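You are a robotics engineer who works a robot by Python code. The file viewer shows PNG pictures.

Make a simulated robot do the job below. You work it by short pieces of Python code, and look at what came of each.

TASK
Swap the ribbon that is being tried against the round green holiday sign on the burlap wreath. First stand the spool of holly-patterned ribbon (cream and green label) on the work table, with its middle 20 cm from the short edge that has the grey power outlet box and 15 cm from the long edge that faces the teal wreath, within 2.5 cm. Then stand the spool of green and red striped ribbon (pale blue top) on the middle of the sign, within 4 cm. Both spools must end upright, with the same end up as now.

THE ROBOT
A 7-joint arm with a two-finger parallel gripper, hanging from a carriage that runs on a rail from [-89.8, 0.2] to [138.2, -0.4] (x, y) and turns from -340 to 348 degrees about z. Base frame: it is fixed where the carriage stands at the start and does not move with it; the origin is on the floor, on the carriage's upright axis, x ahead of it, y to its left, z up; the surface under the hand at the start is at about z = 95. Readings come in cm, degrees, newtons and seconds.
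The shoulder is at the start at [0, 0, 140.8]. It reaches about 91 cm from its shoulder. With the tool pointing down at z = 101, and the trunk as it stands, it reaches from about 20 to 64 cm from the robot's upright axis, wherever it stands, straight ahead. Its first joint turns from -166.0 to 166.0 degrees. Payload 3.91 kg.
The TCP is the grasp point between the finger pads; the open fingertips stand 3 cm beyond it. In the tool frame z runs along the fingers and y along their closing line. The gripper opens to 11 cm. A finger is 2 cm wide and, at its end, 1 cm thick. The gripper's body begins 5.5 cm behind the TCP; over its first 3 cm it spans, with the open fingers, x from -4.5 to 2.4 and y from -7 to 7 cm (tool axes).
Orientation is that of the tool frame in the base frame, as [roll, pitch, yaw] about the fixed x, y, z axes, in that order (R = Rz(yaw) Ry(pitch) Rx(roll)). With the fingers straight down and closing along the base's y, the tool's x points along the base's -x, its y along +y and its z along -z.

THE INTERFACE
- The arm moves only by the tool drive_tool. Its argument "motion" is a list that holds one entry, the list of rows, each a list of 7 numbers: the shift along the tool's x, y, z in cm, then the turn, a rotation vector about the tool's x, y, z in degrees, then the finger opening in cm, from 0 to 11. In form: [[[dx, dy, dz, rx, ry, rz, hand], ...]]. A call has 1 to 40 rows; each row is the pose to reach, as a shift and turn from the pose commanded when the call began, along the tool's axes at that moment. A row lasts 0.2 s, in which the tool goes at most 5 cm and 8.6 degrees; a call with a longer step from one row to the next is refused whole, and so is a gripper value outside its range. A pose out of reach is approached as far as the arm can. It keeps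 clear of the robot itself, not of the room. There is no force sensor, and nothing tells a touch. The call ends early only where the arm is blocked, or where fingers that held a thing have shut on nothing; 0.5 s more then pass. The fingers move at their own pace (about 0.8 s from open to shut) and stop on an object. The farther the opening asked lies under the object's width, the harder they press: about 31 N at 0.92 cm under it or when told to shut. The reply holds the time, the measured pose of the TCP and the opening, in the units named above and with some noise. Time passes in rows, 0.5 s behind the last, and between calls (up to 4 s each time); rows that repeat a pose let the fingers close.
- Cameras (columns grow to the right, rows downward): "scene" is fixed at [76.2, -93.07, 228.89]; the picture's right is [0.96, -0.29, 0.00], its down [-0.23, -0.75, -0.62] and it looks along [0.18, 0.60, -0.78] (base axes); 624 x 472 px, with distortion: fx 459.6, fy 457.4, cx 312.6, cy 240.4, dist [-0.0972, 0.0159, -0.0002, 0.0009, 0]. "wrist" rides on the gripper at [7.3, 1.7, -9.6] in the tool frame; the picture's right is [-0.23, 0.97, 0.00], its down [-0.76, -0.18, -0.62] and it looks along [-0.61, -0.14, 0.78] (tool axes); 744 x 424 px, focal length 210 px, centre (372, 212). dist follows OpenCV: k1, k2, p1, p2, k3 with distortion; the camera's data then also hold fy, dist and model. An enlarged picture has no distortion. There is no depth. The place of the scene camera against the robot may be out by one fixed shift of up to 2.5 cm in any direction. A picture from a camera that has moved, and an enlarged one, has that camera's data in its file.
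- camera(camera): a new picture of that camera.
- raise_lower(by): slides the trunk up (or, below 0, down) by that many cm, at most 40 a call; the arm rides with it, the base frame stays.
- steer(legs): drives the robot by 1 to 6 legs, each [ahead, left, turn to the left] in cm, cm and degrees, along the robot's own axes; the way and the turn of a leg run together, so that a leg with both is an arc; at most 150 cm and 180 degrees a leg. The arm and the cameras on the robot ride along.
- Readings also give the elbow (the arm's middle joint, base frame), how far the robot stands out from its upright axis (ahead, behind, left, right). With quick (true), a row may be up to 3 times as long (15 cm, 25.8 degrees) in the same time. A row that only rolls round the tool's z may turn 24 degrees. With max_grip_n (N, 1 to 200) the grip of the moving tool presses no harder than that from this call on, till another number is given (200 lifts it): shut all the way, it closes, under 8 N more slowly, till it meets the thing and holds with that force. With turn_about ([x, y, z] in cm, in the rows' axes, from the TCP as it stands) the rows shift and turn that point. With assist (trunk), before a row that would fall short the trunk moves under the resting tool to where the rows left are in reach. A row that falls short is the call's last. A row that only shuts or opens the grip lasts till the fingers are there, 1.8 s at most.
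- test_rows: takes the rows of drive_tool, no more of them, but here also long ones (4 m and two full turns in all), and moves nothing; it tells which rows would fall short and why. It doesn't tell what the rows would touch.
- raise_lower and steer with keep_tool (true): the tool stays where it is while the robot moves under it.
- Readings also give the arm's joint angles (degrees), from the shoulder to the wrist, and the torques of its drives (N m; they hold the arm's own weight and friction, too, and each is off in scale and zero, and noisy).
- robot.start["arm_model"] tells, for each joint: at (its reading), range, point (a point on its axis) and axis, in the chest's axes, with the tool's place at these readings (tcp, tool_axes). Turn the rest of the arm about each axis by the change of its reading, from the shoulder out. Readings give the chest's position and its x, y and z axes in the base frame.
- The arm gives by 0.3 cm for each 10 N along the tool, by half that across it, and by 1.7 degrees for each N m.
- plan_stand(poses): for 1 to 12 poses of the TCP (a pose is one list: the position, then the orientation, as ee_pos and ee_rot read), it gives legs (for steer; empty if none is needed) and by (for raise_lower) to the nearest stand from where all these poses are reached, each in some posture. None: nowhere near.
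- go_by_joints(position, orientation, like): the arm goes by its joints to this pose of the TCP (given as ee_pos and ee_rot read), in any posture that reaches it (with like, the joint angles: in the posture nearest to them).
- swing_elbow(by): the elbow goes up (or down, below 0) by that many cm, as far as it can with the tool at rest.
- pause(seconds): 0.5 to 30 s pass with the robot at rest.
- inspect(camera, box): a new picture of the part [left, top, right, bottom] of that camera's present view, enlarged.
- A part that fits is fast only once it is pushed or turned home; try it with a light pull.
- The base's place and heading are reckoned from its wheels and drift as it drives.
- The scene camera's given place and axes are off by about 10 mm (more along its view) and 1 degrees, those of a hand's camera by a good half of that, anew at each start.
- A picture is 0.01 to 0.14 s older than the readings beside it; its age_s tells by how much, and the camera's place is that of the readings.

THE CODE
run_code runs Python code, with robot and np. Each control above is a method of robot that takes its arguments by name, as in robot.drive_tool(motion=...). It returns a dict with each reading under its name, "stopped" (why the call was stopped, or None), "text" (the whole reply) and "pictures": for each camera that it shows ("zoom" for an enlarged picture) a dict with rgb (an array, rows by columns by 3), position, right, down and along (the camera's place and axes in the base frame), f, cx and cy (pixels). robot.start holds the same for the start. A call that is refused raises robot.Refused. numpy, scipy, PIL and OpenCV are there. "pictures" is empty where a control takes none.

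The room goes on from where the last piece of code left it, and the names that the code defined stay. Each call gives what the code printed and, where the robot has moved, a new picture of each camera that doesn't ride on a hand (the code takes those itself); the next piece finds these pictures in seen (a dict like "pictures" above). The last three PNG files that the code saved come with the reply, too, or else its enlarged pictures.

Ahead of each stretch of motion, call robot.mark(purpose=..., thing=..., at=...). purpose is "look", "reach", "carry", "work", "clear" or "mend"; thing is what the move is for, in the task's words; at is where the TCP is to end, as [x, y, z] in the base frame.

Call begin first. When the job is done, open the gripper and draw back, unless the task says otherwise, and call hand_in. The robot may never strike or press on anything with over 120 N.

Request:
begin()

```text
The code runs in /workdir/runs/start0.
time_s: 0.0
ee_pos: [38.89, 11.04, 132.17]
ee_rot: [180.0, 0.0, -180.0]
gripper_width: 11.01
joint angles: [37.8, 82.6, -65.3, 118.8, 95.4, -115.2, 80.6]
joint torques: [1.01, 17.78, 6.14, -1.2, 0.04, -0.06, 0.03]
elbow: [30.15, -18.73, 137.88]
trunk travel left (down, up): [-33.1, 24.9]
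robot x, y, heading: [0.36, 0.2, -0.1]
stands out: [43.4, 9.9, 17.9, 26.9]
chest position: [0.07, -0.04, 140.79]
chest axes: [[1.0, 0.0, 0.0], [0.0, 1.0, 0.0], [0.0, 0.0, 1.0]]
at 0 s; pictures: scene
```

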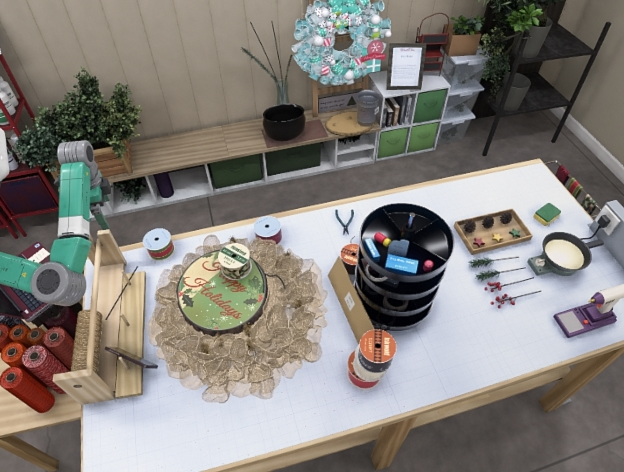

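```python
from PIL import Image
import cv2, json
print({k:v for k,v in robot.start.items() if k not in('pictures',)})
S=robot.start['pictures']['scene']
print({k:v for k,v in S.items() if k!='rgb'})
def save(p,name,scale=1):
    im=Image.fromarray(np.asarray(p['rgb']).astype(np.uint8))
    if scale!=1: im=im.resize((int(im.width*scale),int(im.height*scale)),Image.LANCZOS)
    im.save(name)
save(S,'s0.png',2)
z=robot.inspect(camera='scene',box=[130,200,310,340]); Z1=z['pictures']['zoom']; print({k:v for k,v in Z1.items() if k!='rgb'},Z1['rgb'].shape); save(Z1,'z1.png')
w=robot.camera(camera='wrist'); W0=w['pictures']['wrist']; save(W0,'w0.png',1.5);print({k:v for k,v in W0.items() if k!='rgb'})
```

```text
{'stopped': None, 'text': 'time_s: 0.0\nee_pos: [38.89, 11.04, 132.17]\nee_rot: [180.0, 0.0, -180.0]\ngripper_width: 11.01\njoint angles: [37.8, 82.6, -65.3, 118.8, 95.4, -115.2, 80.6]\njoint torques: [1.01, 17.78, 6.14, -1.2, 0.04, -0.06, 0.03]\nelbow: [30.15, -18.73, 137.88]\ntrunk travel left (down, up): [-33.1, 24.9]\nrobot x, y, heading: [0.36, 0.2, -0.1]\nstands out: [43.4, 9.9, 17.9, 26.9]\nchest position: [0.07, -0.04, 140.79]\nchest axes: [[1.0, 0.0, 0.0], [0.0, 1.0, 0.0], [0.0, 0.0, 1.0]]', 'time_s': 0.0, 'ee_pos': [38.89, 11.04, 132.17], 'ee_rot': [180.0, 0.0, -180.0], 'gripper_width': 11.01, 'joint angles': [37.8, 82.6, -65.3, 118.8, 95.4, -115.2, 80.6], 'joint torques': [1.01, 17.78, 6.14, -1.2, 0.04, -0.06, 0.03], 'elbow': [30.15, -18.73, 137.88], 'trunk travel left (down, up)': [-33.1, 24.9], 'robot x, y, heading': [0.36, 0.2, -0.1], 'stands out': [43.4, 9.9, 17.9, 26.9], 'chest position': [0.07, -0.04, 140.79], 'chest axes': [[1.0, 0.0, 0.0], [0.0, 1.0, 0.0], [0.0, 0.0, 1.0]], 'arm_model': {'at': [37.81, 82.57, -65.32, 118.78, 95.44, -115.17, 80.56], 'range':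 [[-164.0, 164.0], [-66.0, 124.0], [-147.0, 147.0], [2.0, 147.0], [-164.0, 164.0], [-115.0, 115.0], [-172.0, 172.0]], 'point': [[0.0, 0.0, 10.28], [0.0, 0.0, 0.0], [8.36, -6.48, -1.38], [30.11, -19.05, -3.04], [35.4, -9.97, 1.97], [38.88, 10.94, 11.92], [38.88, 10.94, 4.92]], 'axis': [[0.0, 0.0, -1.0], [-0.613, -0.7901, 0.0], [0.7834, -0.6079, -0.1293], [-0.1632, -0.402, 0.901], [0.1484, 0.8928, 0.4252], [0.9865, -0.164, 0.0001], [0.0001, -0.0001, -1.0]], 'slides': [False, False, False, False, False, False, False], 'tcp': [38.88, 10.94, -8.58], 'tool_axes': [[-1.0, 0.0, -0.0001], [0.0, 1.0, -0.0001], [0.0001, -0.0001, -1.0]]}}
{'position': array([ 76.2 , -93.07, 228.89]), 'right': array([ 0.9573, -0.2891,  0.    ]), 'down': array([-0.2261, -0.7486, -0.6233]), 'along': array([ 0.1802,  0.5967, -0.782 ]), 'f': 459.6, 'cx': 312.6, 'cy': 240.4, 'fy': 457.4, 'dist': array([-0.0972,  0.0159, -0.0002,  0.0009,  0.    ]), 'model': 'radial', 'age_s': 0.029}
{'position': array([ 76.2 , -93.07, 228.89]), 'right': array([ 0.9573, -0.2891,  0.    ]), 'down': array([-0.2261, -0.7486, -0.6233]), 'along': array([ 0.1802,  0.5967, -0.782 ]), 'f': 1508.6, 'cx': 622.5, 'cy': 135.4, 'age_s': 0.029} (471, 624, 3)
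{'position': array([ 31.56,  12.63, 141.92]), 'right': array([ 2.275e-01,  9.738e-01, -8.000e-04]), 'down': array([ 0.7609, -0.1772,  0.6242]), 'along': array([ 0.6077, -0.1425, -0.7813]), 'f': 209.6, 'cx': 372.0, 'cy': 212.0, 'age_s': 0.053}
at 0 s; pictures: s0.png, z1.png, w0.png
```

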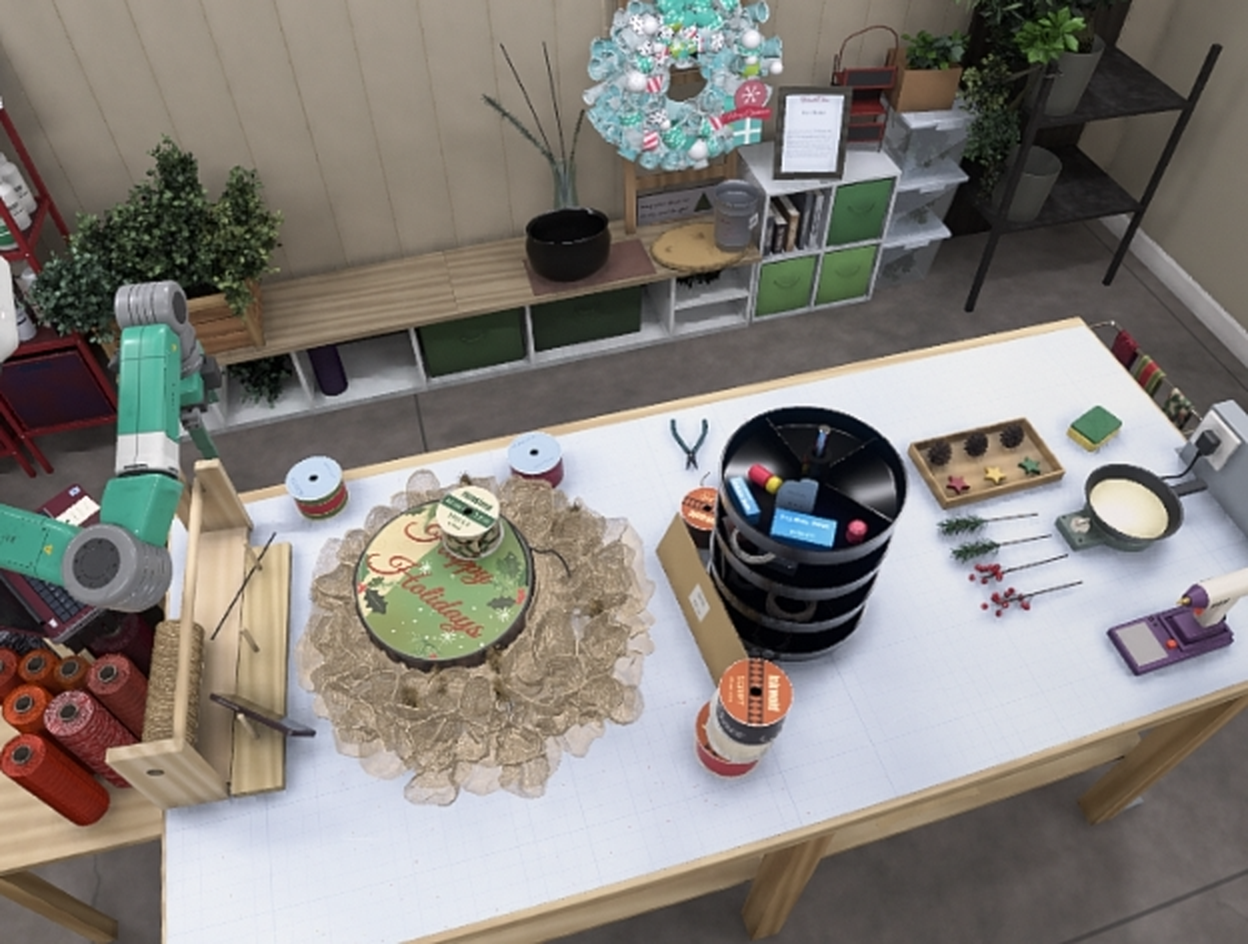

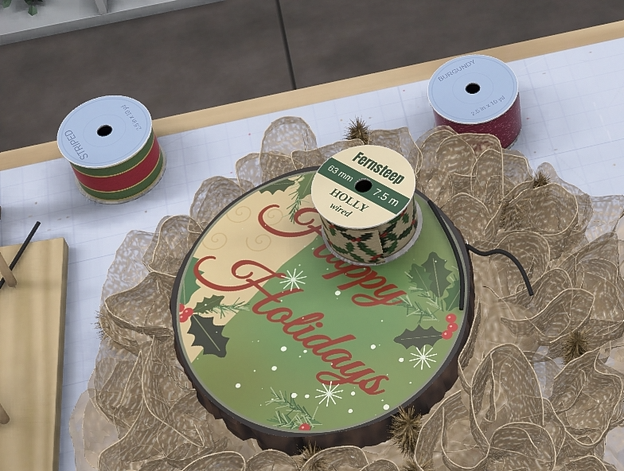

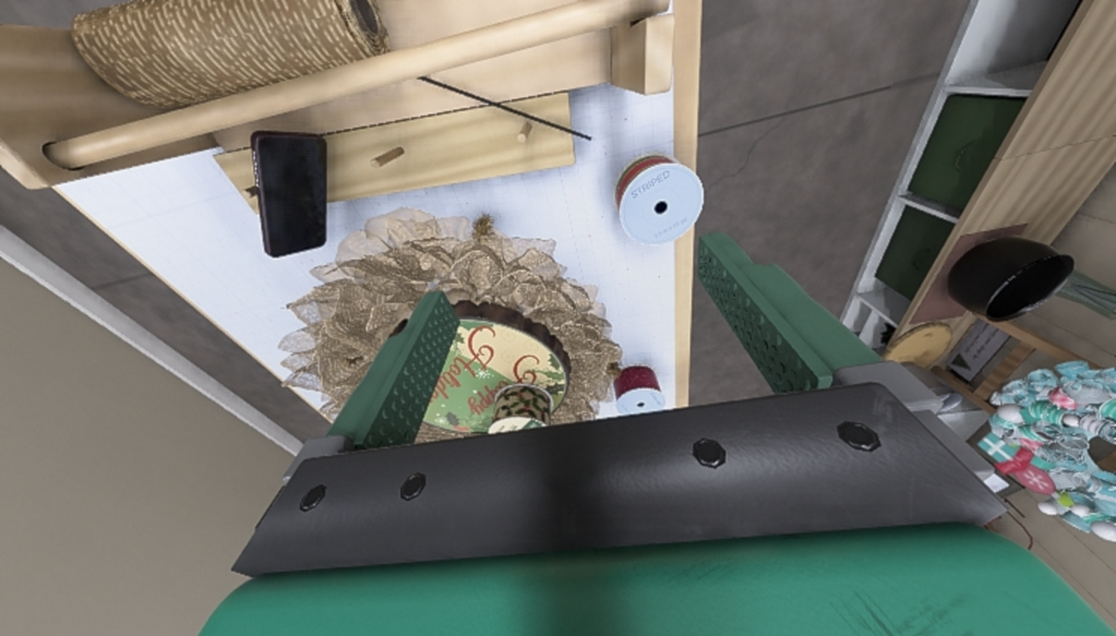

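```python
def ray(p,u,v):
    fx=p['f']; fy=p.get('fy',fx)
    if 'dist' in p and p['dist'] is not None:
        K=np.array([[fx,0,p['cx']],[0,fy,p['cy']],[0,0,1.]])
        x,y=cv2.undistortPoints(np.array([[[u,v]]],float),K,np.array(p['dist'],float))[0,0]
    else:
        x=(u-p['cx'])/fx; y=(v-p['cy'])/fy
    d=np.array(p['along'])+x*np.array(p['right'])+y*np.array(p['down'])
    return np.array(p['position'],float),d/np.linalg.norm(d)
def onz(p,u,v,z):
    o,d=ray(p,u,v); return o+d*(z-o[2])/d[2]
def proj(p,P):
    P=np.atleast_2d(P)-np.array(p['position'])
    x=P@p['right']/(P@p['along']); y=P@p['down']/(P@p['along'])
    fx=p['f']; fy=p.get('fy',fx)
    if 'dist' in p and p['dist'] is not None:
        k1,k2,p1,p2,k3=p['dist']; r2=x*x+y*y; s=1+k1*r2+k2*r2*r2+k3*r2**3
        x,y=x*s+2*p1*x*y+p2*(r2+2*x*x), y*s+p1*(r2+2*y*y)+2*p2*x*y
    return np.stack([fx*x+p['cx'],fy*y+p['cy']],-1)
def tri(*obs):
    A=np.zeros((3,3));b=np.zeros(3);rs=[]
    for p,u,v in obs:
        o,d=ray(p,u,v);M=np.eye(3)-np.outer(d,d);A+=M;b+=M@o;rs.append((o,M))
    X=np.linalg.solve(A,b)
    return X,[float(np.linalg.norm(M@(X-o))) for o,M in rs]
def zoom(cam,box,name=None,scale=1):
    p=robot.inspect(camera=cam,box=box)['pictures']['zoom']
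    if name: save(p,name,scale)
    return p
np.set_printoptions(precision=2,suppress=True)
Zc=zoom('scene',[480,140,624,250],'zc.png',2)
Zs=zoom('scene',[125,215,195,270],'zs.png',1.5)
Ws=zoom('wrist',[380,85,500,180],'ws.png',1.5)
print(Zc['rgb'].shape,Zs['rgb'].shape,Ws['rgb'].shape)
```

```text
(471, 624, 3) (471, 624, 3) (424, 744, 3)
at 0 s; pictures: zc.png, zs.png, ws.png
```

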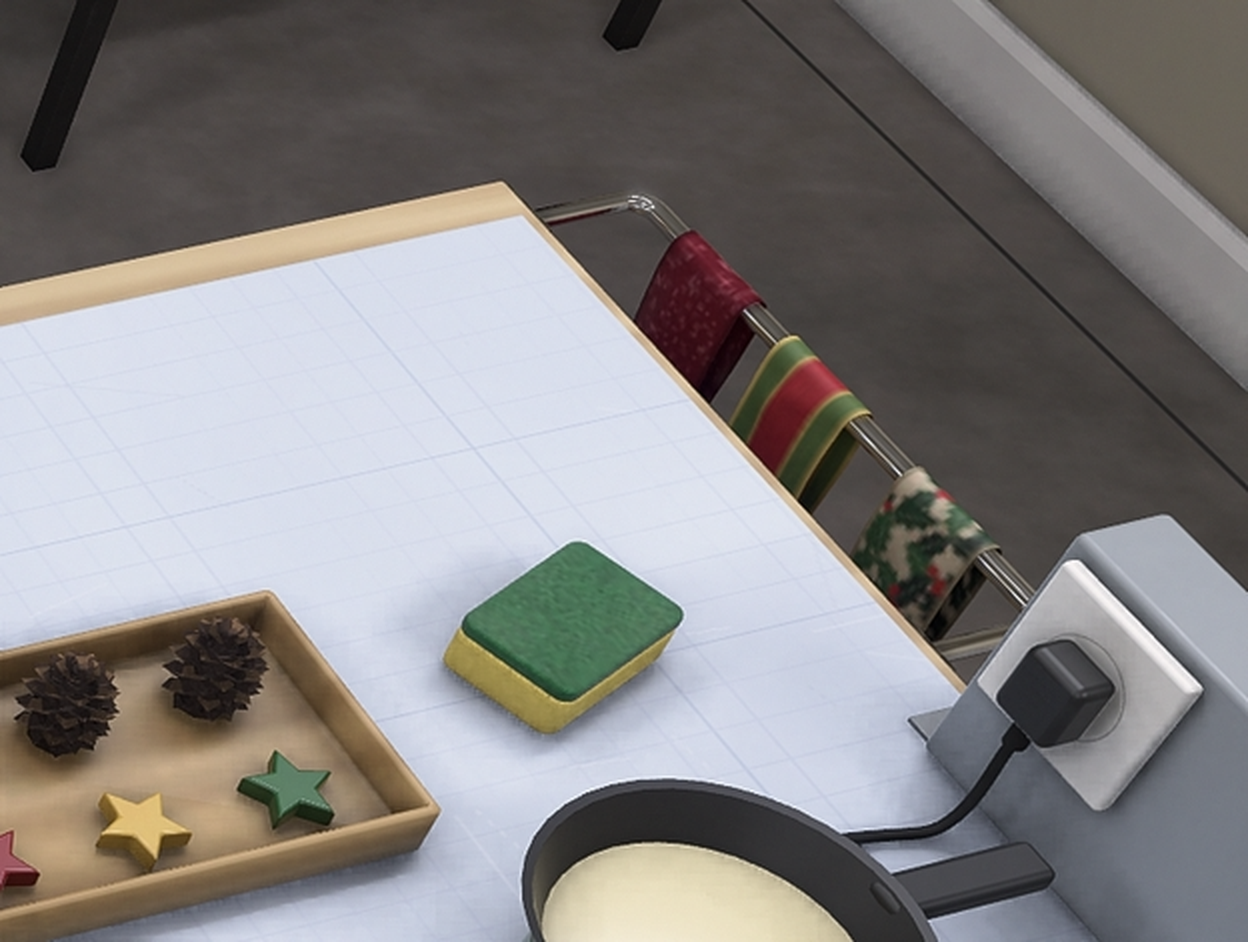

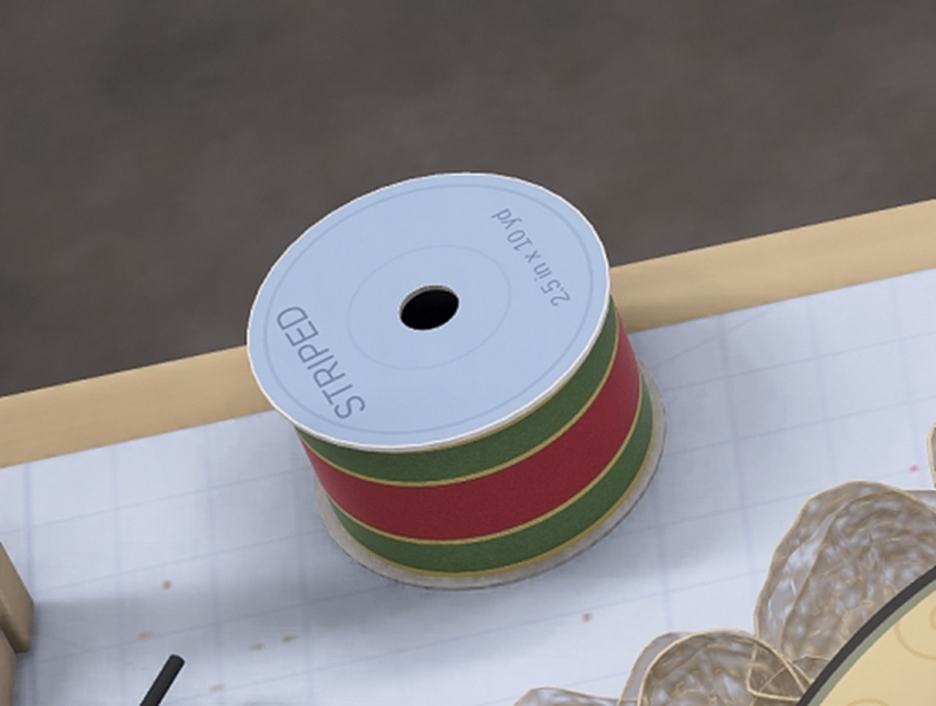

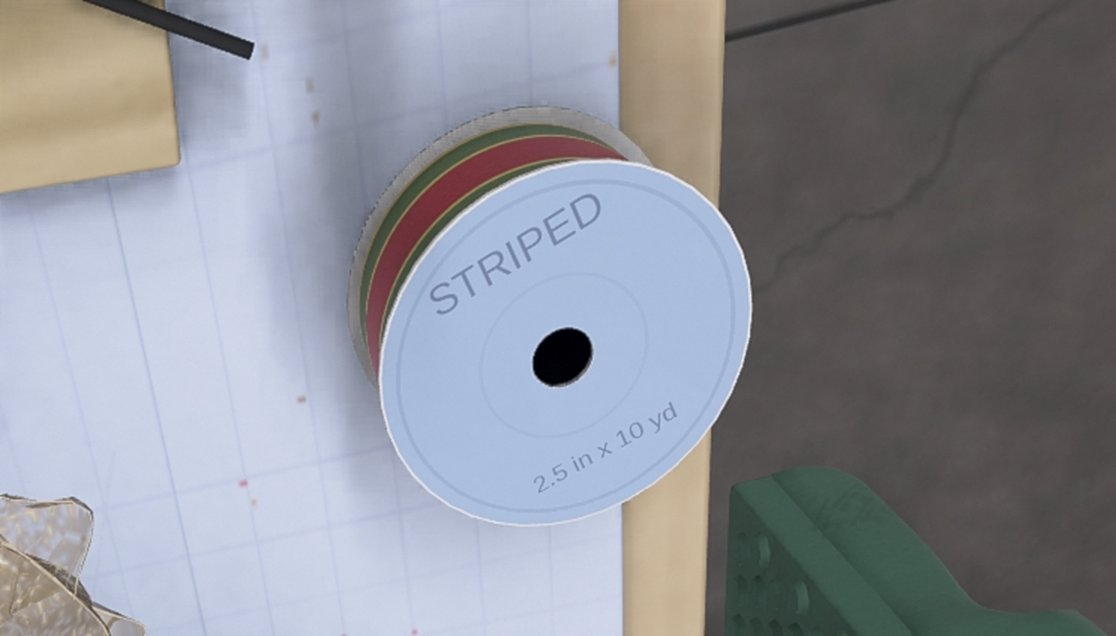

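```python
def T(*o): 
    X,r=tri(*[(p,u/s,v/s) for p,u,v,s in o]); print(X,np.round(r,2)); return X
T((Zs,429,308,1.5),(Ws,563,357,1.5))
T((Zs,914,468,1.5),(Ws,243,484,1.5))
T((Zs,586,618,1.5),(Ws,301,399,1.5))
T((Zs,290,638,1.5),(Ws,316,118,1.5))
T((Zs,177,658,1.5),(Ws,252,51,1.5))
for z in (94,95,96):
    print(z,'scene',onz(Zs,914/1.5,468/1.5,z),onz(Zs,586/1.5,618/1.5,z),'wrist',onz(Ws,243/1.5,484/1.5,z),onz(Ws,301/1.5,399/1.5,z))
    print('corner',onz(Zc,503/2,181/2,z),onz(Zc,0,287/2,z),onz(Zc,965/2,688/2,z))
    print('edge',onz(Zs,0,397/1.5,z),onz(Zs,935/1.5,200/1.5,z),onz(Ws,725/1.5,0,z),onz(Ws,708/1.5,635/1.5,z))
Zh=zoom('scene',[195,225,275,290],'zh.png',1.5)
Wh=zoom('wrist',[270,190,470,300],'wh.png',1.5)
Zg=zoom('scene',[165,235,280,345],'zg.png',2)
```

```text
[50.77 23.9  97.3 ] [0.85 0.85]
[59.61 15.41 91.31] [5.22 5.22]
[52.83 15.93 91.41] [1.06 1.06]
[44.05 17.88 91.08] [1.41 1.41]
[41.34 16.01 93.69] [1.53 1.53]
94 scene [63.74 17.45 94.  ] [53.99 14.75 94.  ] wrist [53.48 12.69 94.  ] [50.84 15.17 94.  ]
corner [219.06  25.73  94.  ] [187.98  26.15  94.  ] [218.72 -13.13  94.  ]
edge [38.2  27.92 94.  ] [65.72 27.53 94.  ] [41.79 29.02 94.  ] [63.74 29.27 94.  ]
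95 scene [63.83 16.63 95.  ] [54.16 13.95 95.  ] wrist [53.02 12.68 95.  ] [50.44 15.12 95.  ]
corner [218.    24.85  95.  ] [187.15  25.27  95.  ] [217.66 -13.72  95.  ]
edge [38.48 27.02 95.  ] [65.8  26.64 95.  ] [41.57 28.68 95.  ] [63.07 28.93 95.  ]
96 scene [63.92 15.81 96.  ] [54.32 13.15 96.  ] wrist [52.56 12.68 96.  ] [50.04 15.06 96.  ]
corner [216.94  23.97  96.  ] [186.32  24.38  96.  ] [216.6  -14.32  96.  ]
edge [38.76 26.12 96.  ] [65.88 25.74 96.  ] [41.36 28.34 96.  ] [62.39 28.58 96.  ]
at 0 s; pictures: zh.png, wh.png, zg.png
```

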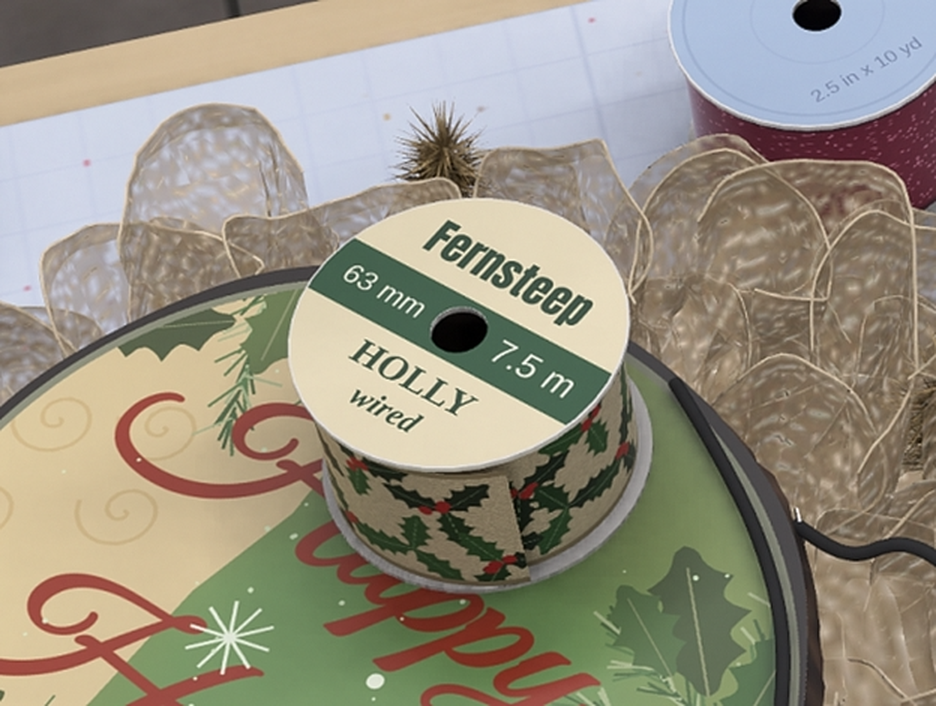

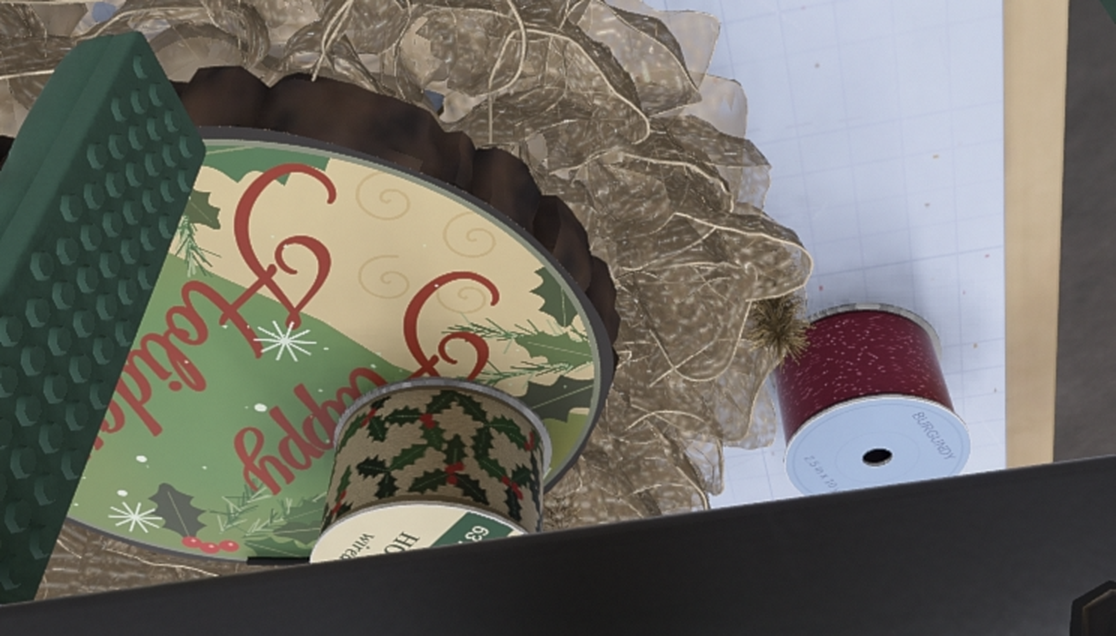

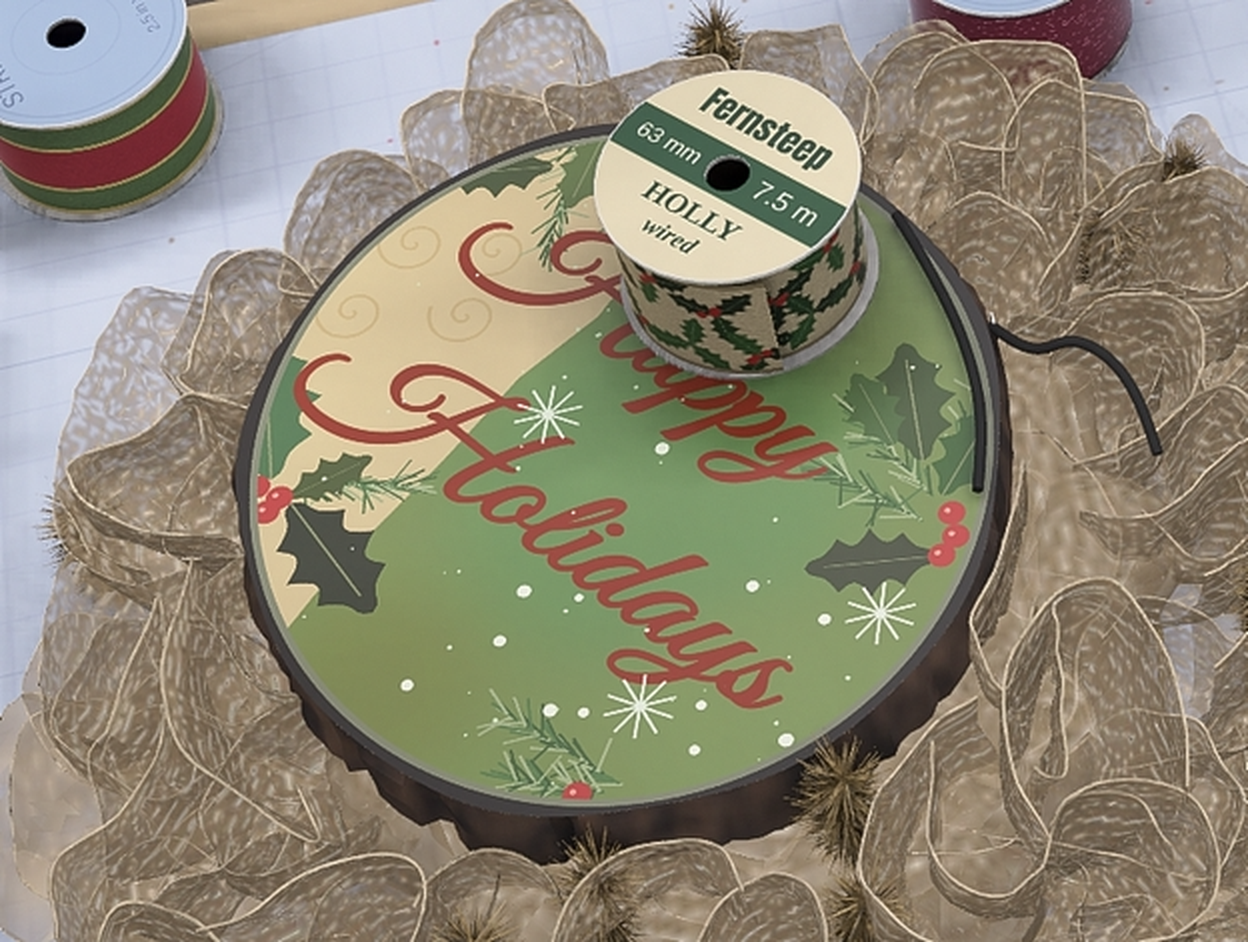

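```python
T((Zg,548,414,2),(Wh,286,341,1.5))
T((Zg,662,448,2),(Wh,260,408,1.5))
T((Zg,880,613,2),(Wh,136,515,1.5))
T((Zg,752,586,2),(Wh,167,459,1.5))
T((Zg,348,358,2),(Wh,331,202,1.5))
T((Zg,510,226,2),(Wh,495,304,1.5))
T((Zh,817,13,1.5),(Wh,877,457,1.5))
T((Zs,914,468,1.5),(Ws,415,632,1.5))
def circ(p,pts,z,s):
    P=np.array([onz(p,u/s,v/s,z)[:2] for u,v in pts])
    A=np.c_[2*P,np.ones(len(P))]; c=np.linalg.lstsq(A,(P**2).sum(1),rcond=None)[0]
    r=np.sqrt(c[2]+c[0]**2+c[1]**2)
    return c[:2],round(2*r,2),np.round(np.linalg.norm(P-c[:2],axis=1)-r,2)
print(circ(Zs,[(247,340),(460,172),(610,280),(400,449),(300,428),(560,385)],97.3,1.5))
print(circ(Ws,[(380,380),(600,159),(752,310),(535,526),(700,197),(420,476)],97.3,1.5))
for z in (106,108,110): print(z,circ(Zh,[(288,345),(470,197),(630,320),(450,472),(325,430),(590,410)],z,1.5))
for z in (100,102,104): print(z,circ(Zg,[(240,510),(290,335),(430,185),(590,125),(1003,450),(960,610),(800,760),(580,817),(400,765),(290,660)],z,2))
```

```text
[ 68.34  -8.47 106.9 ] [0.8 0.8]
[ 72.22 -11.32 107.13] [0.75 0.75]
[ 78.51 -20.7  107.43] [0.72 0.72]
[ 74.6  -17.61 106.93] [0.31 0.31]
[ 61.3   -3.63 106.58] [0.97 0.97]
[ 68.45   1.1  106.41] [0.62 0.62]
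[91.92 16.96 99.86] [0.21 0.21]
[63.14 18.9  91.47] [0.62 0.62]
(array([51.27, 24.72]), np.float64(10.4), array([-0.01,  0.01, -0.02, -0.02,  0.01,  0.03]))
(array([50.07, 23.31]), np.float64(11.48), array([ 0.05,  0.05,  0.02,  0.06, -0.08, -0.1 ]))
106 (array([77.47,  2.06]), np.float64(10.58), array([-0.02,  0.02, -0.01,  0.04, -0.01, -0.02]))
108 (array([77.45,  0.51]), np.float64(10.41), array([-0.01,  0.02, -0.01,  0.04, -0.01, -0.02]))
110 (array([77.43, -1.04]), np.float64(10.24), array([-0.01,  0.02, -0.01,  0.04, -0.01, -0.02]))
100 (array([71.37, -5.25]), np.float64(31.27), array([-0.48, -0.39,  0.41,  0.57, -0.89, -0.12,  0.47,  0.67,  0.09,
       -0.41]))
102 (array([71.45, -6.61]), np.float64(30.78), array([-0.47, -0.39,  0.41,  0.56, -0.88, -0.12,  0.46,  0.66,  0.09,
       -0.4 ]))
104 (array([71.52, -7.97]), np.float64(30.3), array([-0.46, -0.38,  0.4 ,  0.55, -0.86, -0.12,  0.46,  0.65,  0.09,
       -0.4 ]))
at 0 s; pictures: none, as the robot has not moved
```

```python
from scipy.spatial.transform import Rotation as Rot
from PIL import ImageDraw
def Rof(r): return Rot.from_euler('xyz',r['ee_rot'],degrees=True).as_matrix()
st=robot.start
R0=Rof(st);p0=np.array(st['ee_pos'])
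print(R0, R0.T@(W0['position']-p0))
def overlay(p,pts,name,s=1.5,col='red'):
    im=Image.fromarray(np.asarray(p['rgb']).astype(np.uint8)); im=im.resize((int(im.width*s),int(im.height*s)),Image.LANCZOS)
    d=ImageDraw.Draw(im)
    for u,v in proj(p,np.array(pts)):
        d.ellipse([u*s-2,v*s-2,u*s+2,v*s+2],fill=col)
    im.save(name)
fp=[p0+R0@np.array([x,y,z]) for x in(-1,1) for y in(-5.5,5.5) for z in (3,0,-3)]
FL=zoom('wrist',[200,180,340,310]); overlay(FL,fp,'fl.png',2)
FR=zoom('wrist',[450,145,600,275]); overlay(FR,fp,'fr.png',2)
Zk=zoom('scene',[310,190,480,400],'zk.png',2)
```

```text
[[-1. -0. -0.]
 [-0.  1.  0.]
 [ 0.  0. -1.]] [ 7.33  1.59 -9.75]
at 0 s; pictures: fl.png, fr.png, zk.png
```

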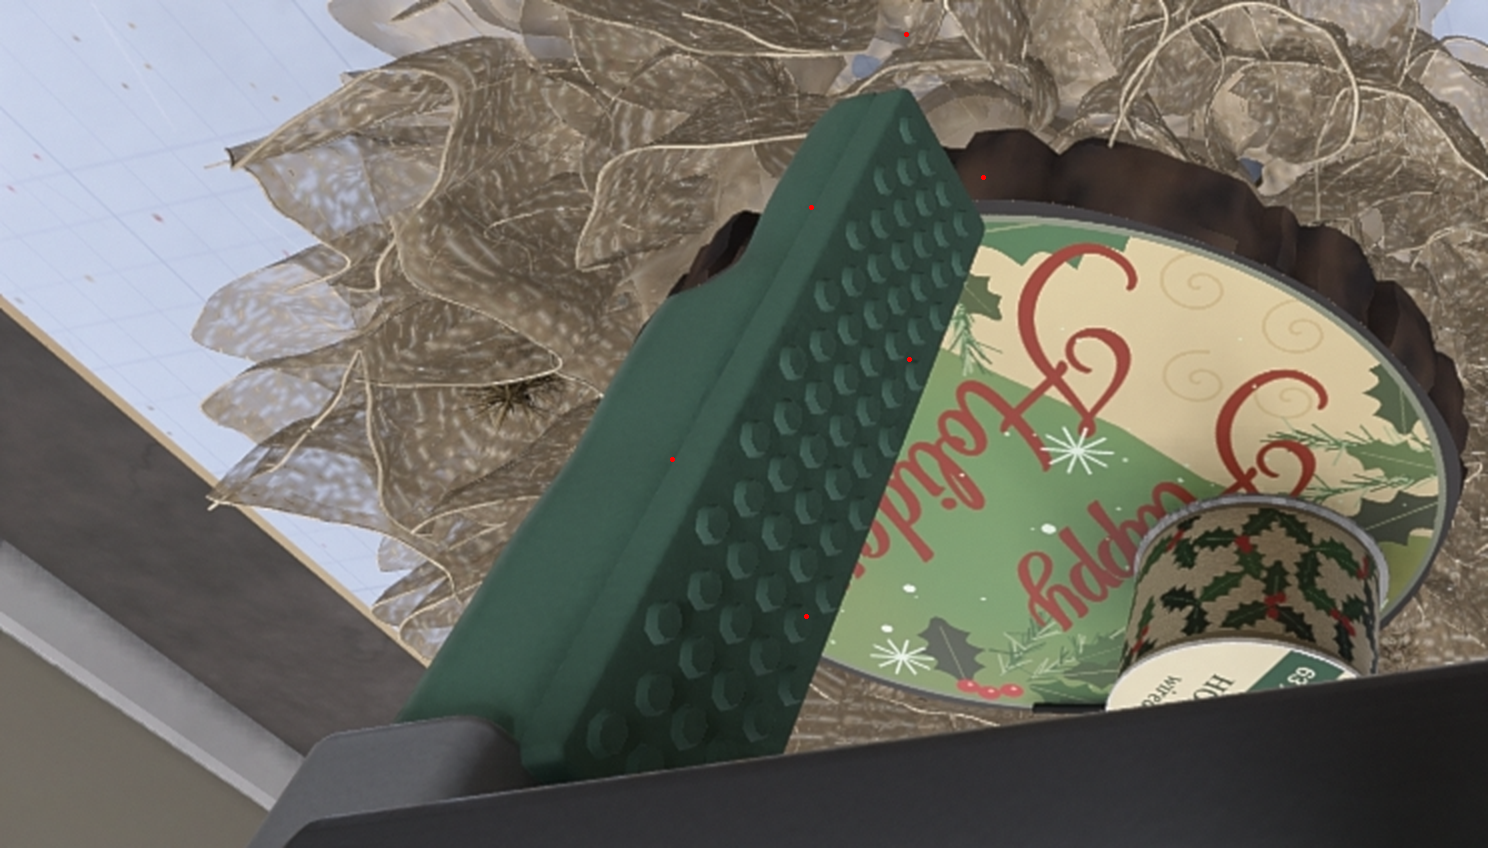

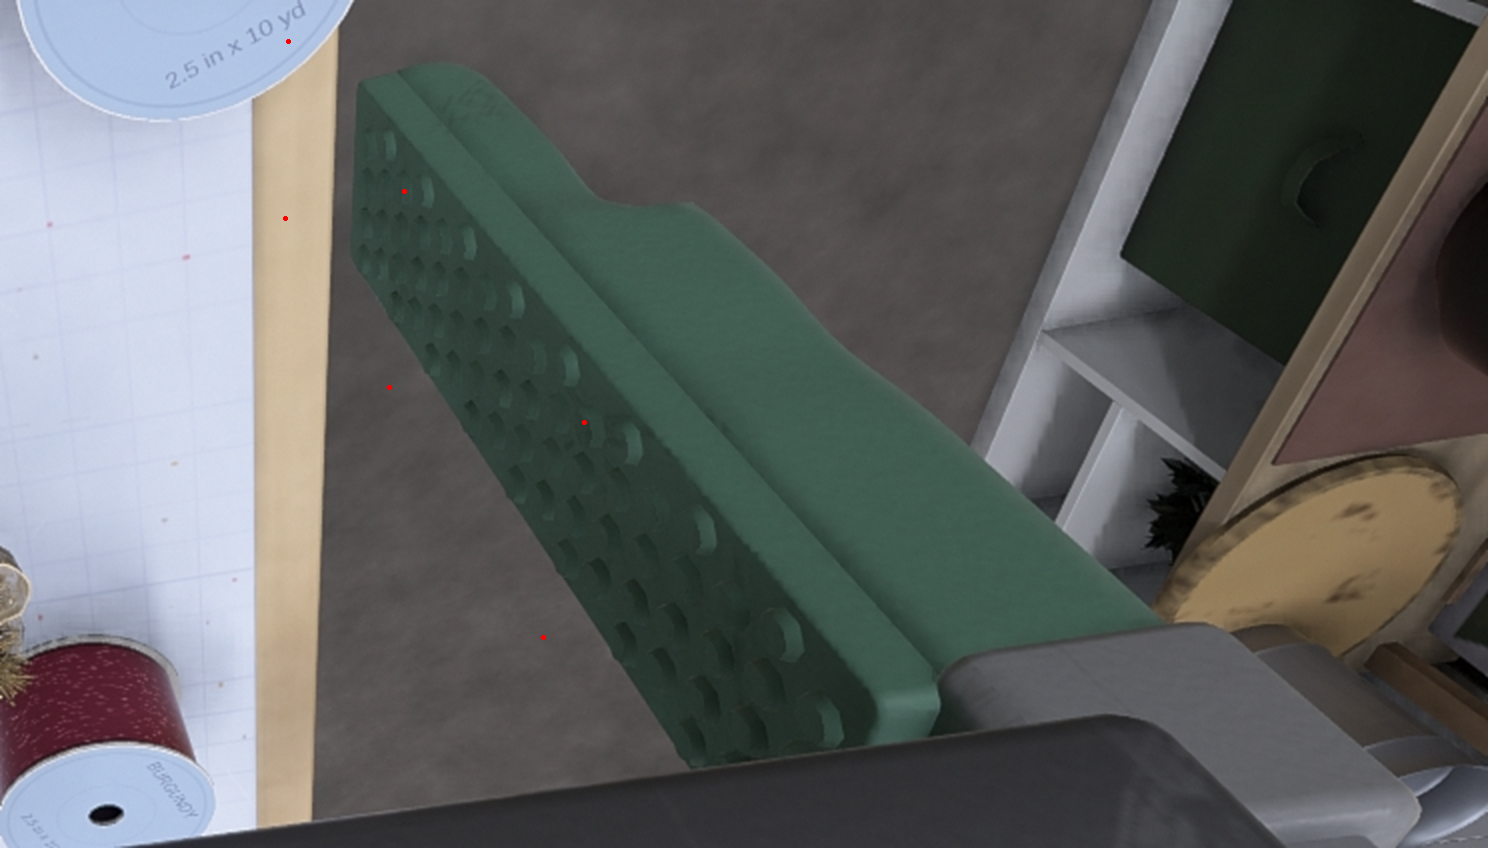

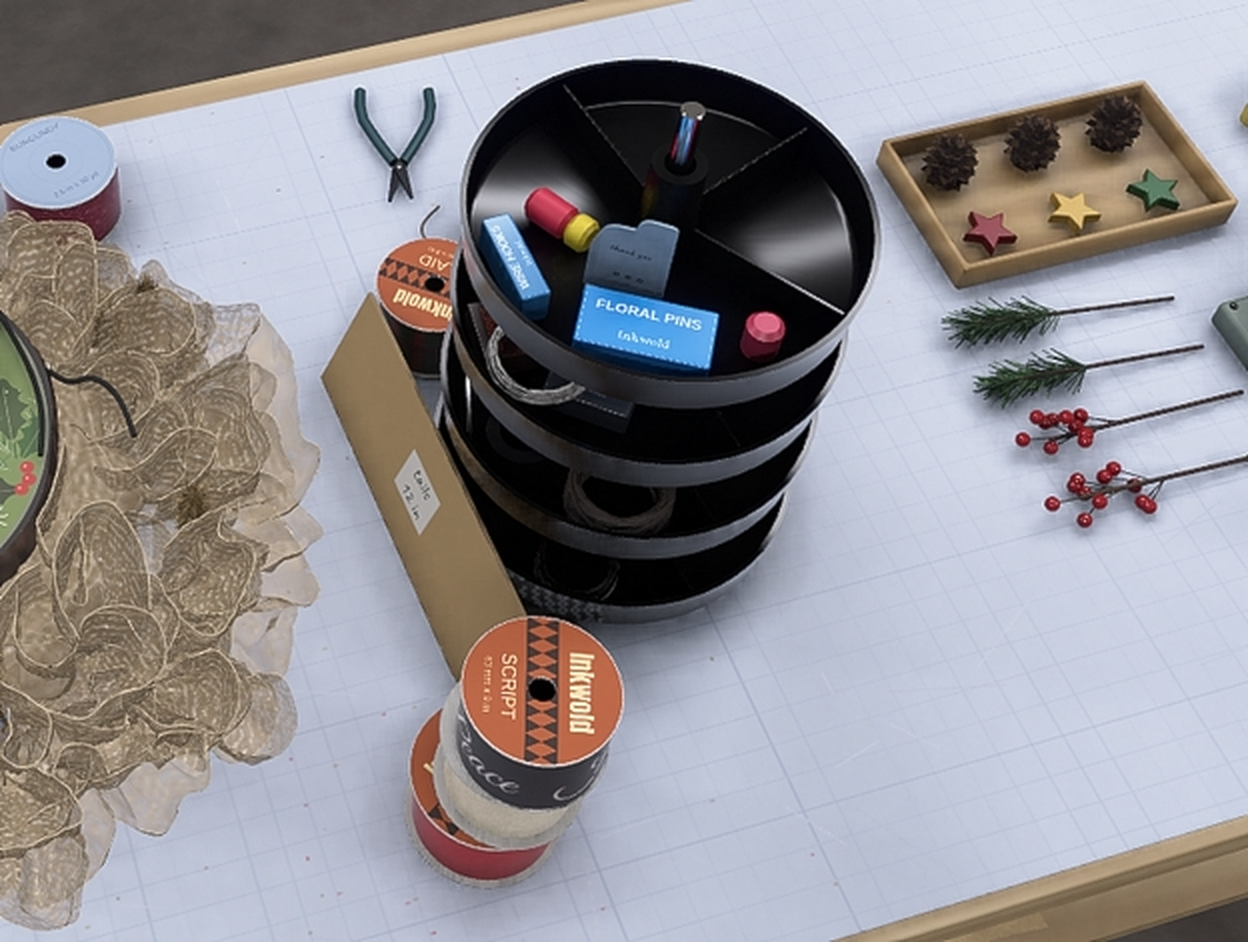

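```python
from scipy.optimize import least_squares
# nominal wrist cam in tool frame
def camM(p): 
    M=np.stack([p['right'],p['down'],p['along']],1); U,_,Vt=np.linalg.svd(M); return U@Vt
Mt=R0.T@camM(W0); ct=np.array([7.3,1.7,-9.6])
def corr(p,q):
    # q: translation (cam axes) + rotvec (deg, cam axes)
    M=camM(p); d=dict(p); d['position']=np.array(p['position'])+M@q[:3]
    M2=M@Rot.from_rotvec(q[3:6],degrees=True).as_matrix()
    d['right'],d['down'],d['along']=M2.T; return d
def intool(p):
    d=dict(p); d['position']=ct; d['right'],d['down'],d['along']=Mt.T; return d
fing=[(FL,906,89,(1,-5.5,3)),(FL,985,228,(-1,-5.5,3)),(FR,358,84,(1,5.5,3)),(FR,352,262,(-1,5.5,3))]
fedge=[(FL,565,778,(1,-5.5)),(FL,783,752,(-1,-5.5)),(FR,878,705,(1,5.5)),(FR,690,768,(-1,5.5))]
def fres(q,hw=1,zt=3):
    r=[]
    for p,u,v,P in fing:
        o,d=ray(corr(intool(p),q),u/2,v/2); P=np.array([P[0]*hw,P[1],zt])
        e=(P-o)-d*((P-o)@d); r+=list(e/0.05)
    for p,u,v,P in fedge:
        o,d=ray(corr(intool(p),q),u/2,v/2); n=np.cross(d,[0,0,1]); n/=np.linalg.norm(n)
        r.append((np.array([P[0]*hw,P[1],0])-o)@n/0.08)
    return r
f=lambda x: np.r_[fres(x[:6],x[6],x[7]),x[:3]/0.5,x[3:6]/0.6,(x[6]-1)/0.1,(x[7]-3)/0.1]
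s=least_squares(f,np.r_[np.zeros(6),1,3]); print(s.x,s.fun, Mt@s.x[:3])
qw=s.x[:6]
pairs=[((Zs,586,618,1.5),(Ws,301,399,1.5),'t'),((Zs,290,638,1.5),(Ws,316,118,1.5),'t'),((Zs,914,468,1.5),(Ws,415,632,1.5),'t'),
((Zs,429,308,1.5),(Ws,563,357,1.5),'s'),((Zh,817,13,1.5),(Wh,877,457,1.5),'s'),((Zs,177,658,1.5),(Ws,252,51,1.5),None),
((Zg,548,414,2),(Wh,286,341,1.5),'g'),((Zg,662,448,2),(Wh,260,408,1.5),'g'),((Zg,880,613,2),(Wh,136,515,1.5),'g'),
((Zg,348,358,2),(Wh,331,202,1.5),'g'),((Zg,510,226,2),(Wh,495,304,1.5),'g')]
cS=[(247,340),(460,172),(610,280),(400,449),(300,428),(560,385)]; cW=[(380,380),(600,159),(752,310),(535,526),(700,197),(420,476)]
def F(x,show=False):
    qw=x[:6];qs=x[8:14];zz=dict(t=x[14],s=x[15],g=x[16])
    r=list(fres(qw,x[6],x[7]))+list(qw[:3]/0.5)+list(qw[3:]/0.6)+[(x[6]-1)/.1,(x[7]-3)/.1]+list(qs[:3]/1.6)+list(qs[3:]/0.8)
    for a,b,k in pairs:
        A=corr(a[0],qs);B=corr(b[0],qw)
        if k:
            e=onz(A,a[1]/a[3],a[2]/a[3],zz[k])-onz(B,b[1]/b[3],b[2]/b[3],zz[k]); r+=list(e[:2]/0.15)
            if show: print(k,onz(B,b[1]/b[3],b[2]/b[3],zz[k]),e)
    def dia(p,pts):
        P=np.array([onz(p,u/1.5,v/1.5,zz['s'])[:2] for u,v in pts]);c=np.linalg.lstsq(np.c_[2*P,np.ones(len(P))],(P**2).sum(1),rcond=None)[0];return 2*np.sqrt(c[2]+c[0]**2+c[1]**2)
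    r.append((dia(corr(Zs,qs),cS)-dia(corr(Ws,qw),cW))/0.05)
    if show: print('dia',dia(corr(Zs,qs),cS),dia(corr(Ws,qw),cW))
    return np.array(r)
s=least_squares(F,np.r_[s.x,np.zeros(6),95,102,108]); print(s.x); F(s.x,True); qw=s.x[:6]; qs=s.x[8:14]
```

```text
[-0.44 -0.48  0.71  0.05  0.05  0.13  0.95  2.97] [-0.08  0.3   0.13 -0.17  0.04 -0.09 -0.12  0.11 -0.1   0.22 -0.23  0.24
 -0.76  0.31 -0.09 -0.16 -0.88 -0.97  1.41  0.08  0.09  0.21 -0.47 -0.34] [ 0.04 -0.44  0.85]
[ -0.36  -0.41   0.71   0.36  -0.27   0.01   0.95   2.97  -2.13   0.47
  -1.09   0.1   -0.64  -0.36  94.92 101.63 107.97]
t [49.81 14.55 94.92] [-0.01  0.02  0.  ]
t [41.5  16.21 94.92] [0.09 0.03 0.  ]
t [59.55 17.4  94.92] [-0.03 -0.04  0.  ]
s [ 47.65  21.53 101.63] [ 0.01 -0.04  0.  ]
s [ 87.66  16.16 101.63] [-0.11 -0.06 -0.  ]
g [ 65.07  -8.04 107.97] [-0.02  0.01  0.  ]
g [ 68.94 -10.83 107.97] [-0.03  0.09 -0.  ]
g [ 75.2  -19.9  107.97] [ 0.12 -0.05  0.  ]
g [ 58.14  -3.45 107.97] [-0.01  0.07  0.  ]
g [ 64.9    1.11 107.97] [ 0.01 -0.03 -0.  ]
dia 10.152079566521383 10.108730637808046
at 0 s; pictures: none, as the robot has not moved
```

```python
C=lambda p:corr(p,qs); CW=lambda p:corr(p,qw)
print('holly',circ(C(Zh),[(288,345),(470,197),(630,320),(450,472),(325,430),(590,410)],114.7,1.5),onz(C(Zh),459/1.5,330/1.5,114.7))
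for z in (107,108,109): print('holly bottom',z,circ(C(Zh),[(324,490),(370,562),(480,593),(600,553),(654,450),(645,400)],z,1.5))
print('sign',circ(C(Zg),[(240,510),(290,335),(430,185),(590,125),(1003,450),(960,610),(800,760),(580,817),(400,765),(290,660),(900,210)],108,2))
print('corner',onz(C(Zc),503/2,181/2,95),onz(C(Zc),0,287/2,95),onz(C(Zc),965/2,688/2,95))
print('edge',onz(C(Zs),0,397/1.5,95),onz(C(Zs),935/1.5,200/1.5,95),onz(CW(Ws),725/1.5,0,95),onz(CW(Ws),708/1.5,635/1.5,95))
for z in (120,125,130,135): print('car top',z,circ(C(Zk),[(461,200),(650,58),(881,230),(690,379),(540,335),(820,120)],z,2), onz(C(Zk),692/2,110/2,z))
for z in (95,97,99): print('car bot',z,circ(C(Zk),[(560,616),(640,622),(720,595),(770,545),(788,500)],z,2))
print('stack',onz(C(Zk),542/2,689/2,115))
print('tray',[onz(C(Zk),u/2,v/2,98) for u,v in [(883,141),(1144,82),(1238,201),(962,267)]])
print('sponge',onz(C(Zc),575/2,620/2,98))
for P in ([74,-4,113.5],[196,10,101]):
    print(robot.plan_stand(poses=[P+[180,0,180]]))
print(robot.test_rows(motion=[[[-10,-15,10,0,0,0,11]]]))
```

```text
holly (array([73.52, -4.05]), np.float64(9.92), array([-0.01,  0.02, -0.02,  0.04, -0.02, -0.01])) [ 73.52  -4.   114.7 ]
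holly bottom 107 (array([73.56, -3.03]), np.float64(10.03), array([ 0.03, -0.02, -0.05,  0.08, -0.04, -0.  ]))
holly bottom 108 (array([73.56, -3.77]), np.float64(9.94), array([ 0.03, -0.02, -0.05,  0.08, -0.04, -0.  ]))
holly bottom 109 (array([73.57, -4.51]), np.float64(9.86), array([ 0.03, -0.02, -0.05,  0.08, -0.04, -0.  ]))
sign (array([ 67.7 , -10.26]), np.float64(29.42), array([-0.5 , -0.34,  0.51,  0.7 , -0.68,  0.01,  0.5 ,  0.61,  0.01,
       -0.47, -0.44]))
corner [214.07  26.87  95.  ] [183.24  27.04  95.  ] [214.06 -11.88  95.  ]
edge [33.84 27.58 95.  ] [61.4  27.42 95.  ] [41.14 27.87 95.  ] [62.12 28.   95.  ]
car top 120 (array([125.9 , -16.04]), np.float64(29.15), array([-0.03, -0.06,  0.05, -0.16,  0.16,  0.04])) [131.25  -7.92 120.  ]
car top 125 (array([123.52, -19.57]), np.float64(27.82), array([-0.03, -0.06,  0.04, -0.16,  0.15,  0.04])) [128.63 -11.82 125.  ]
car top 130 (array([121.15, -23.11]), np.float64(26.48), array([-0.02, -0.05,  0.04, -0.15,  0.14,  0.04])) [126.01 -15.73 130.  ]
car top 135 (array([118.77, -26.65]), np.float64(25.15), array([-0.02, -0.05,  0.04, -0.14,  0.14,  0.04])) [123.39 -19.64 135.  ]
car bot 95 (array([122.44, -19.19]), np.float64(30.29), array([-0.02,  0.03, -0.  , -0.03,  0.02]))
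car bot 97 (array([121.72, -20.29]), np.float64(29.84), array([-0.01,  0.03, -0.  , -0.03,  0.02]))
car bot 99 (array([120.99, -21.4 ]), np.float64(29.39), array([-0.01,  0.03, -0.  , -0.03,  0.02]))
stack [105.52 -45.52 115.  ]
tray [array([157.16,   1.3 ,  98.  ]), array([182.53,   1.07,  98.  ]), array([182.73, -13.19,  98.  ]), array([157.  , -12.96,  98.  ])]
sponge [195.73  -4.66  98.  ]
{'stopped': None, 'text': 'legs: [[22.76, -0.06, 0.0]]\nby: 0.0', 'legs': [[22.76, -0.06, 0.0]], 'by': 0.0, 'pictures': {}}
{'stopped': None, 'text': 'legs: None\nby: None', 'legs': None, 'by': None, 'pictures': {}}
{'stopped': None, 'text': 'every row is in reach', 'every row is in reach': '', 'pictures': {}}
at 0 s; pictures: scene
```

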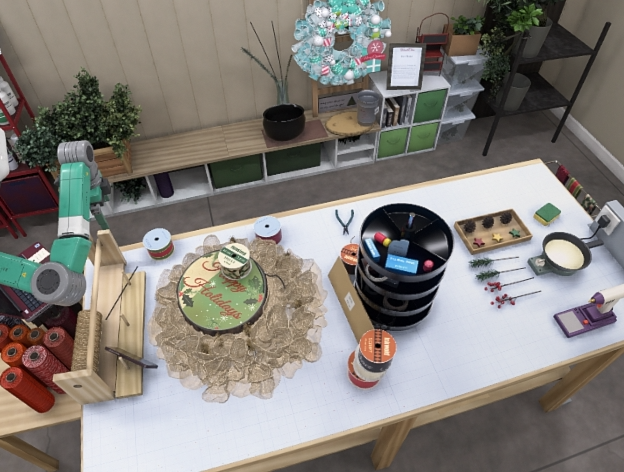

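```python
for P in ([120,12,101],[150,12,101],[170,12,101],[180,12,101],[190,12,101],[194,12,101],[194,12,120]):
    r=robot.plan_stand(poses=[P+[180,0,180]]); print(P,r['legs'],r['by'])
AM=st['arm_model']
def fk(q):
    Rr=np.eye(3);t=np.zeros(3);pts=[]
    for i in range(7):
        a=np.array(AM['axis'][i]);a=a/np.linalg.norm(a);p=np.array(AM['point'][i])
        pts.append(Rr@p+t)
        Ri=Rot.from_rotvec(a*np.radians(q[i]-AM['at'][i])).as_matrix()
        t=t+Rr@(p-Ri@p);Rr=Rr@Ri
    return Rr@np.array(AM['tcp'])+t,Rr@np.array(AM['tool_axes']).T,np.array(pts)
lo,hi=np.array(AM['range']).T
def ik(P,Rg,q0):
    def f(q):
        p,R,_=fk(q); return np.r_[p-P,Rot.from_matrix(R@Rg.T).as_rotvec(degrees=True),0.003*(q-q0)]
    s=least_squares(f,np.clip(q0,lo+.1,hi-.1),bounds=(lo,hi)); return s.x,np.abs(s.fun[:6]).max()
q=np.array(AM['at'])
for P in ([43,-4,-18],[43,-4,-28],[50,12,-28],[56,12,-35],[56,12,-45],[56,12,-52],[56,12,-57]):
    q,e=ik(np.array(P),R0,q); print(P,q,round(e,2),fk(q)[2][3])
```

```text
[120, 12, 101] [[67.76, -0.18, 0.0]] -10.0
[150, 12, 101] [[97.76, -0.27, 0.0]] -10.0
[170, 12, 101] [[120.26, -0.33, 0.0]] 0.0
[180, 12, 101] [[120.26, -0.33, 0.0]] -20.0
[190, 12, 101] None None
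[194, 12, 101] None None
[194, 12, 120] None None
[43, -4, -18] [  59.85   75.19  -75.92  116.43   82.45 -108.93   53.49] 0.0 [ 20.54 -28.1   -8.2 ]
[43, -4, -28] [  62.93   68.39  -87.58  115.25   71.19 -101.11   50.01] 0.0 [ 18.41 -27.79 -12.94]
[50, 12, -28] [ 34.36  70.39 -83.25  97.12  71.15 -98.71  60.14] 0.0 [ 29.88 -15.92 -11.51]
[56, 12, -35] [ 27.59  68.13 -85.38  78.15  67.66 -89.82  49.71] 0.0 [ 31.09 -12.02 -12.96]
[56, 12, -45] [ 24.6   61.53 -89.41  67.8   63.15 -80.12  45.42] 0.0 [ 30.01  -9.61 -16.91]
[56, 12, -52] [ 19.68  57.19 -90.19  55.88  61.98 -72.17  40.73] 0.0 [ 29.41  -6.53 -19.27]
[56, 12, -57] [ 13.13  54.38 -88.81  42.82  63.32 -65.43  35.22] 0.0 [ 29.05  -2.92 -20.64]
at 0 s; pictures: scene
```

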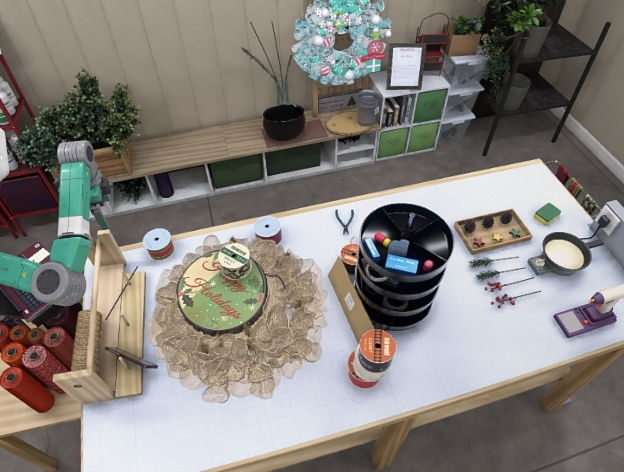

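```python
Zr=zoom('scene',[40,215,190,415],'zr.png',2)
Wr=zoom('wrist',[300,0,500,114],'wr.png',1.5)
Wl=zoom('wrist',[0,0,300,180],'wl.png',1.5)
```

```text
at 0 s; pictures: zr.png, wr.png, wl.png
```

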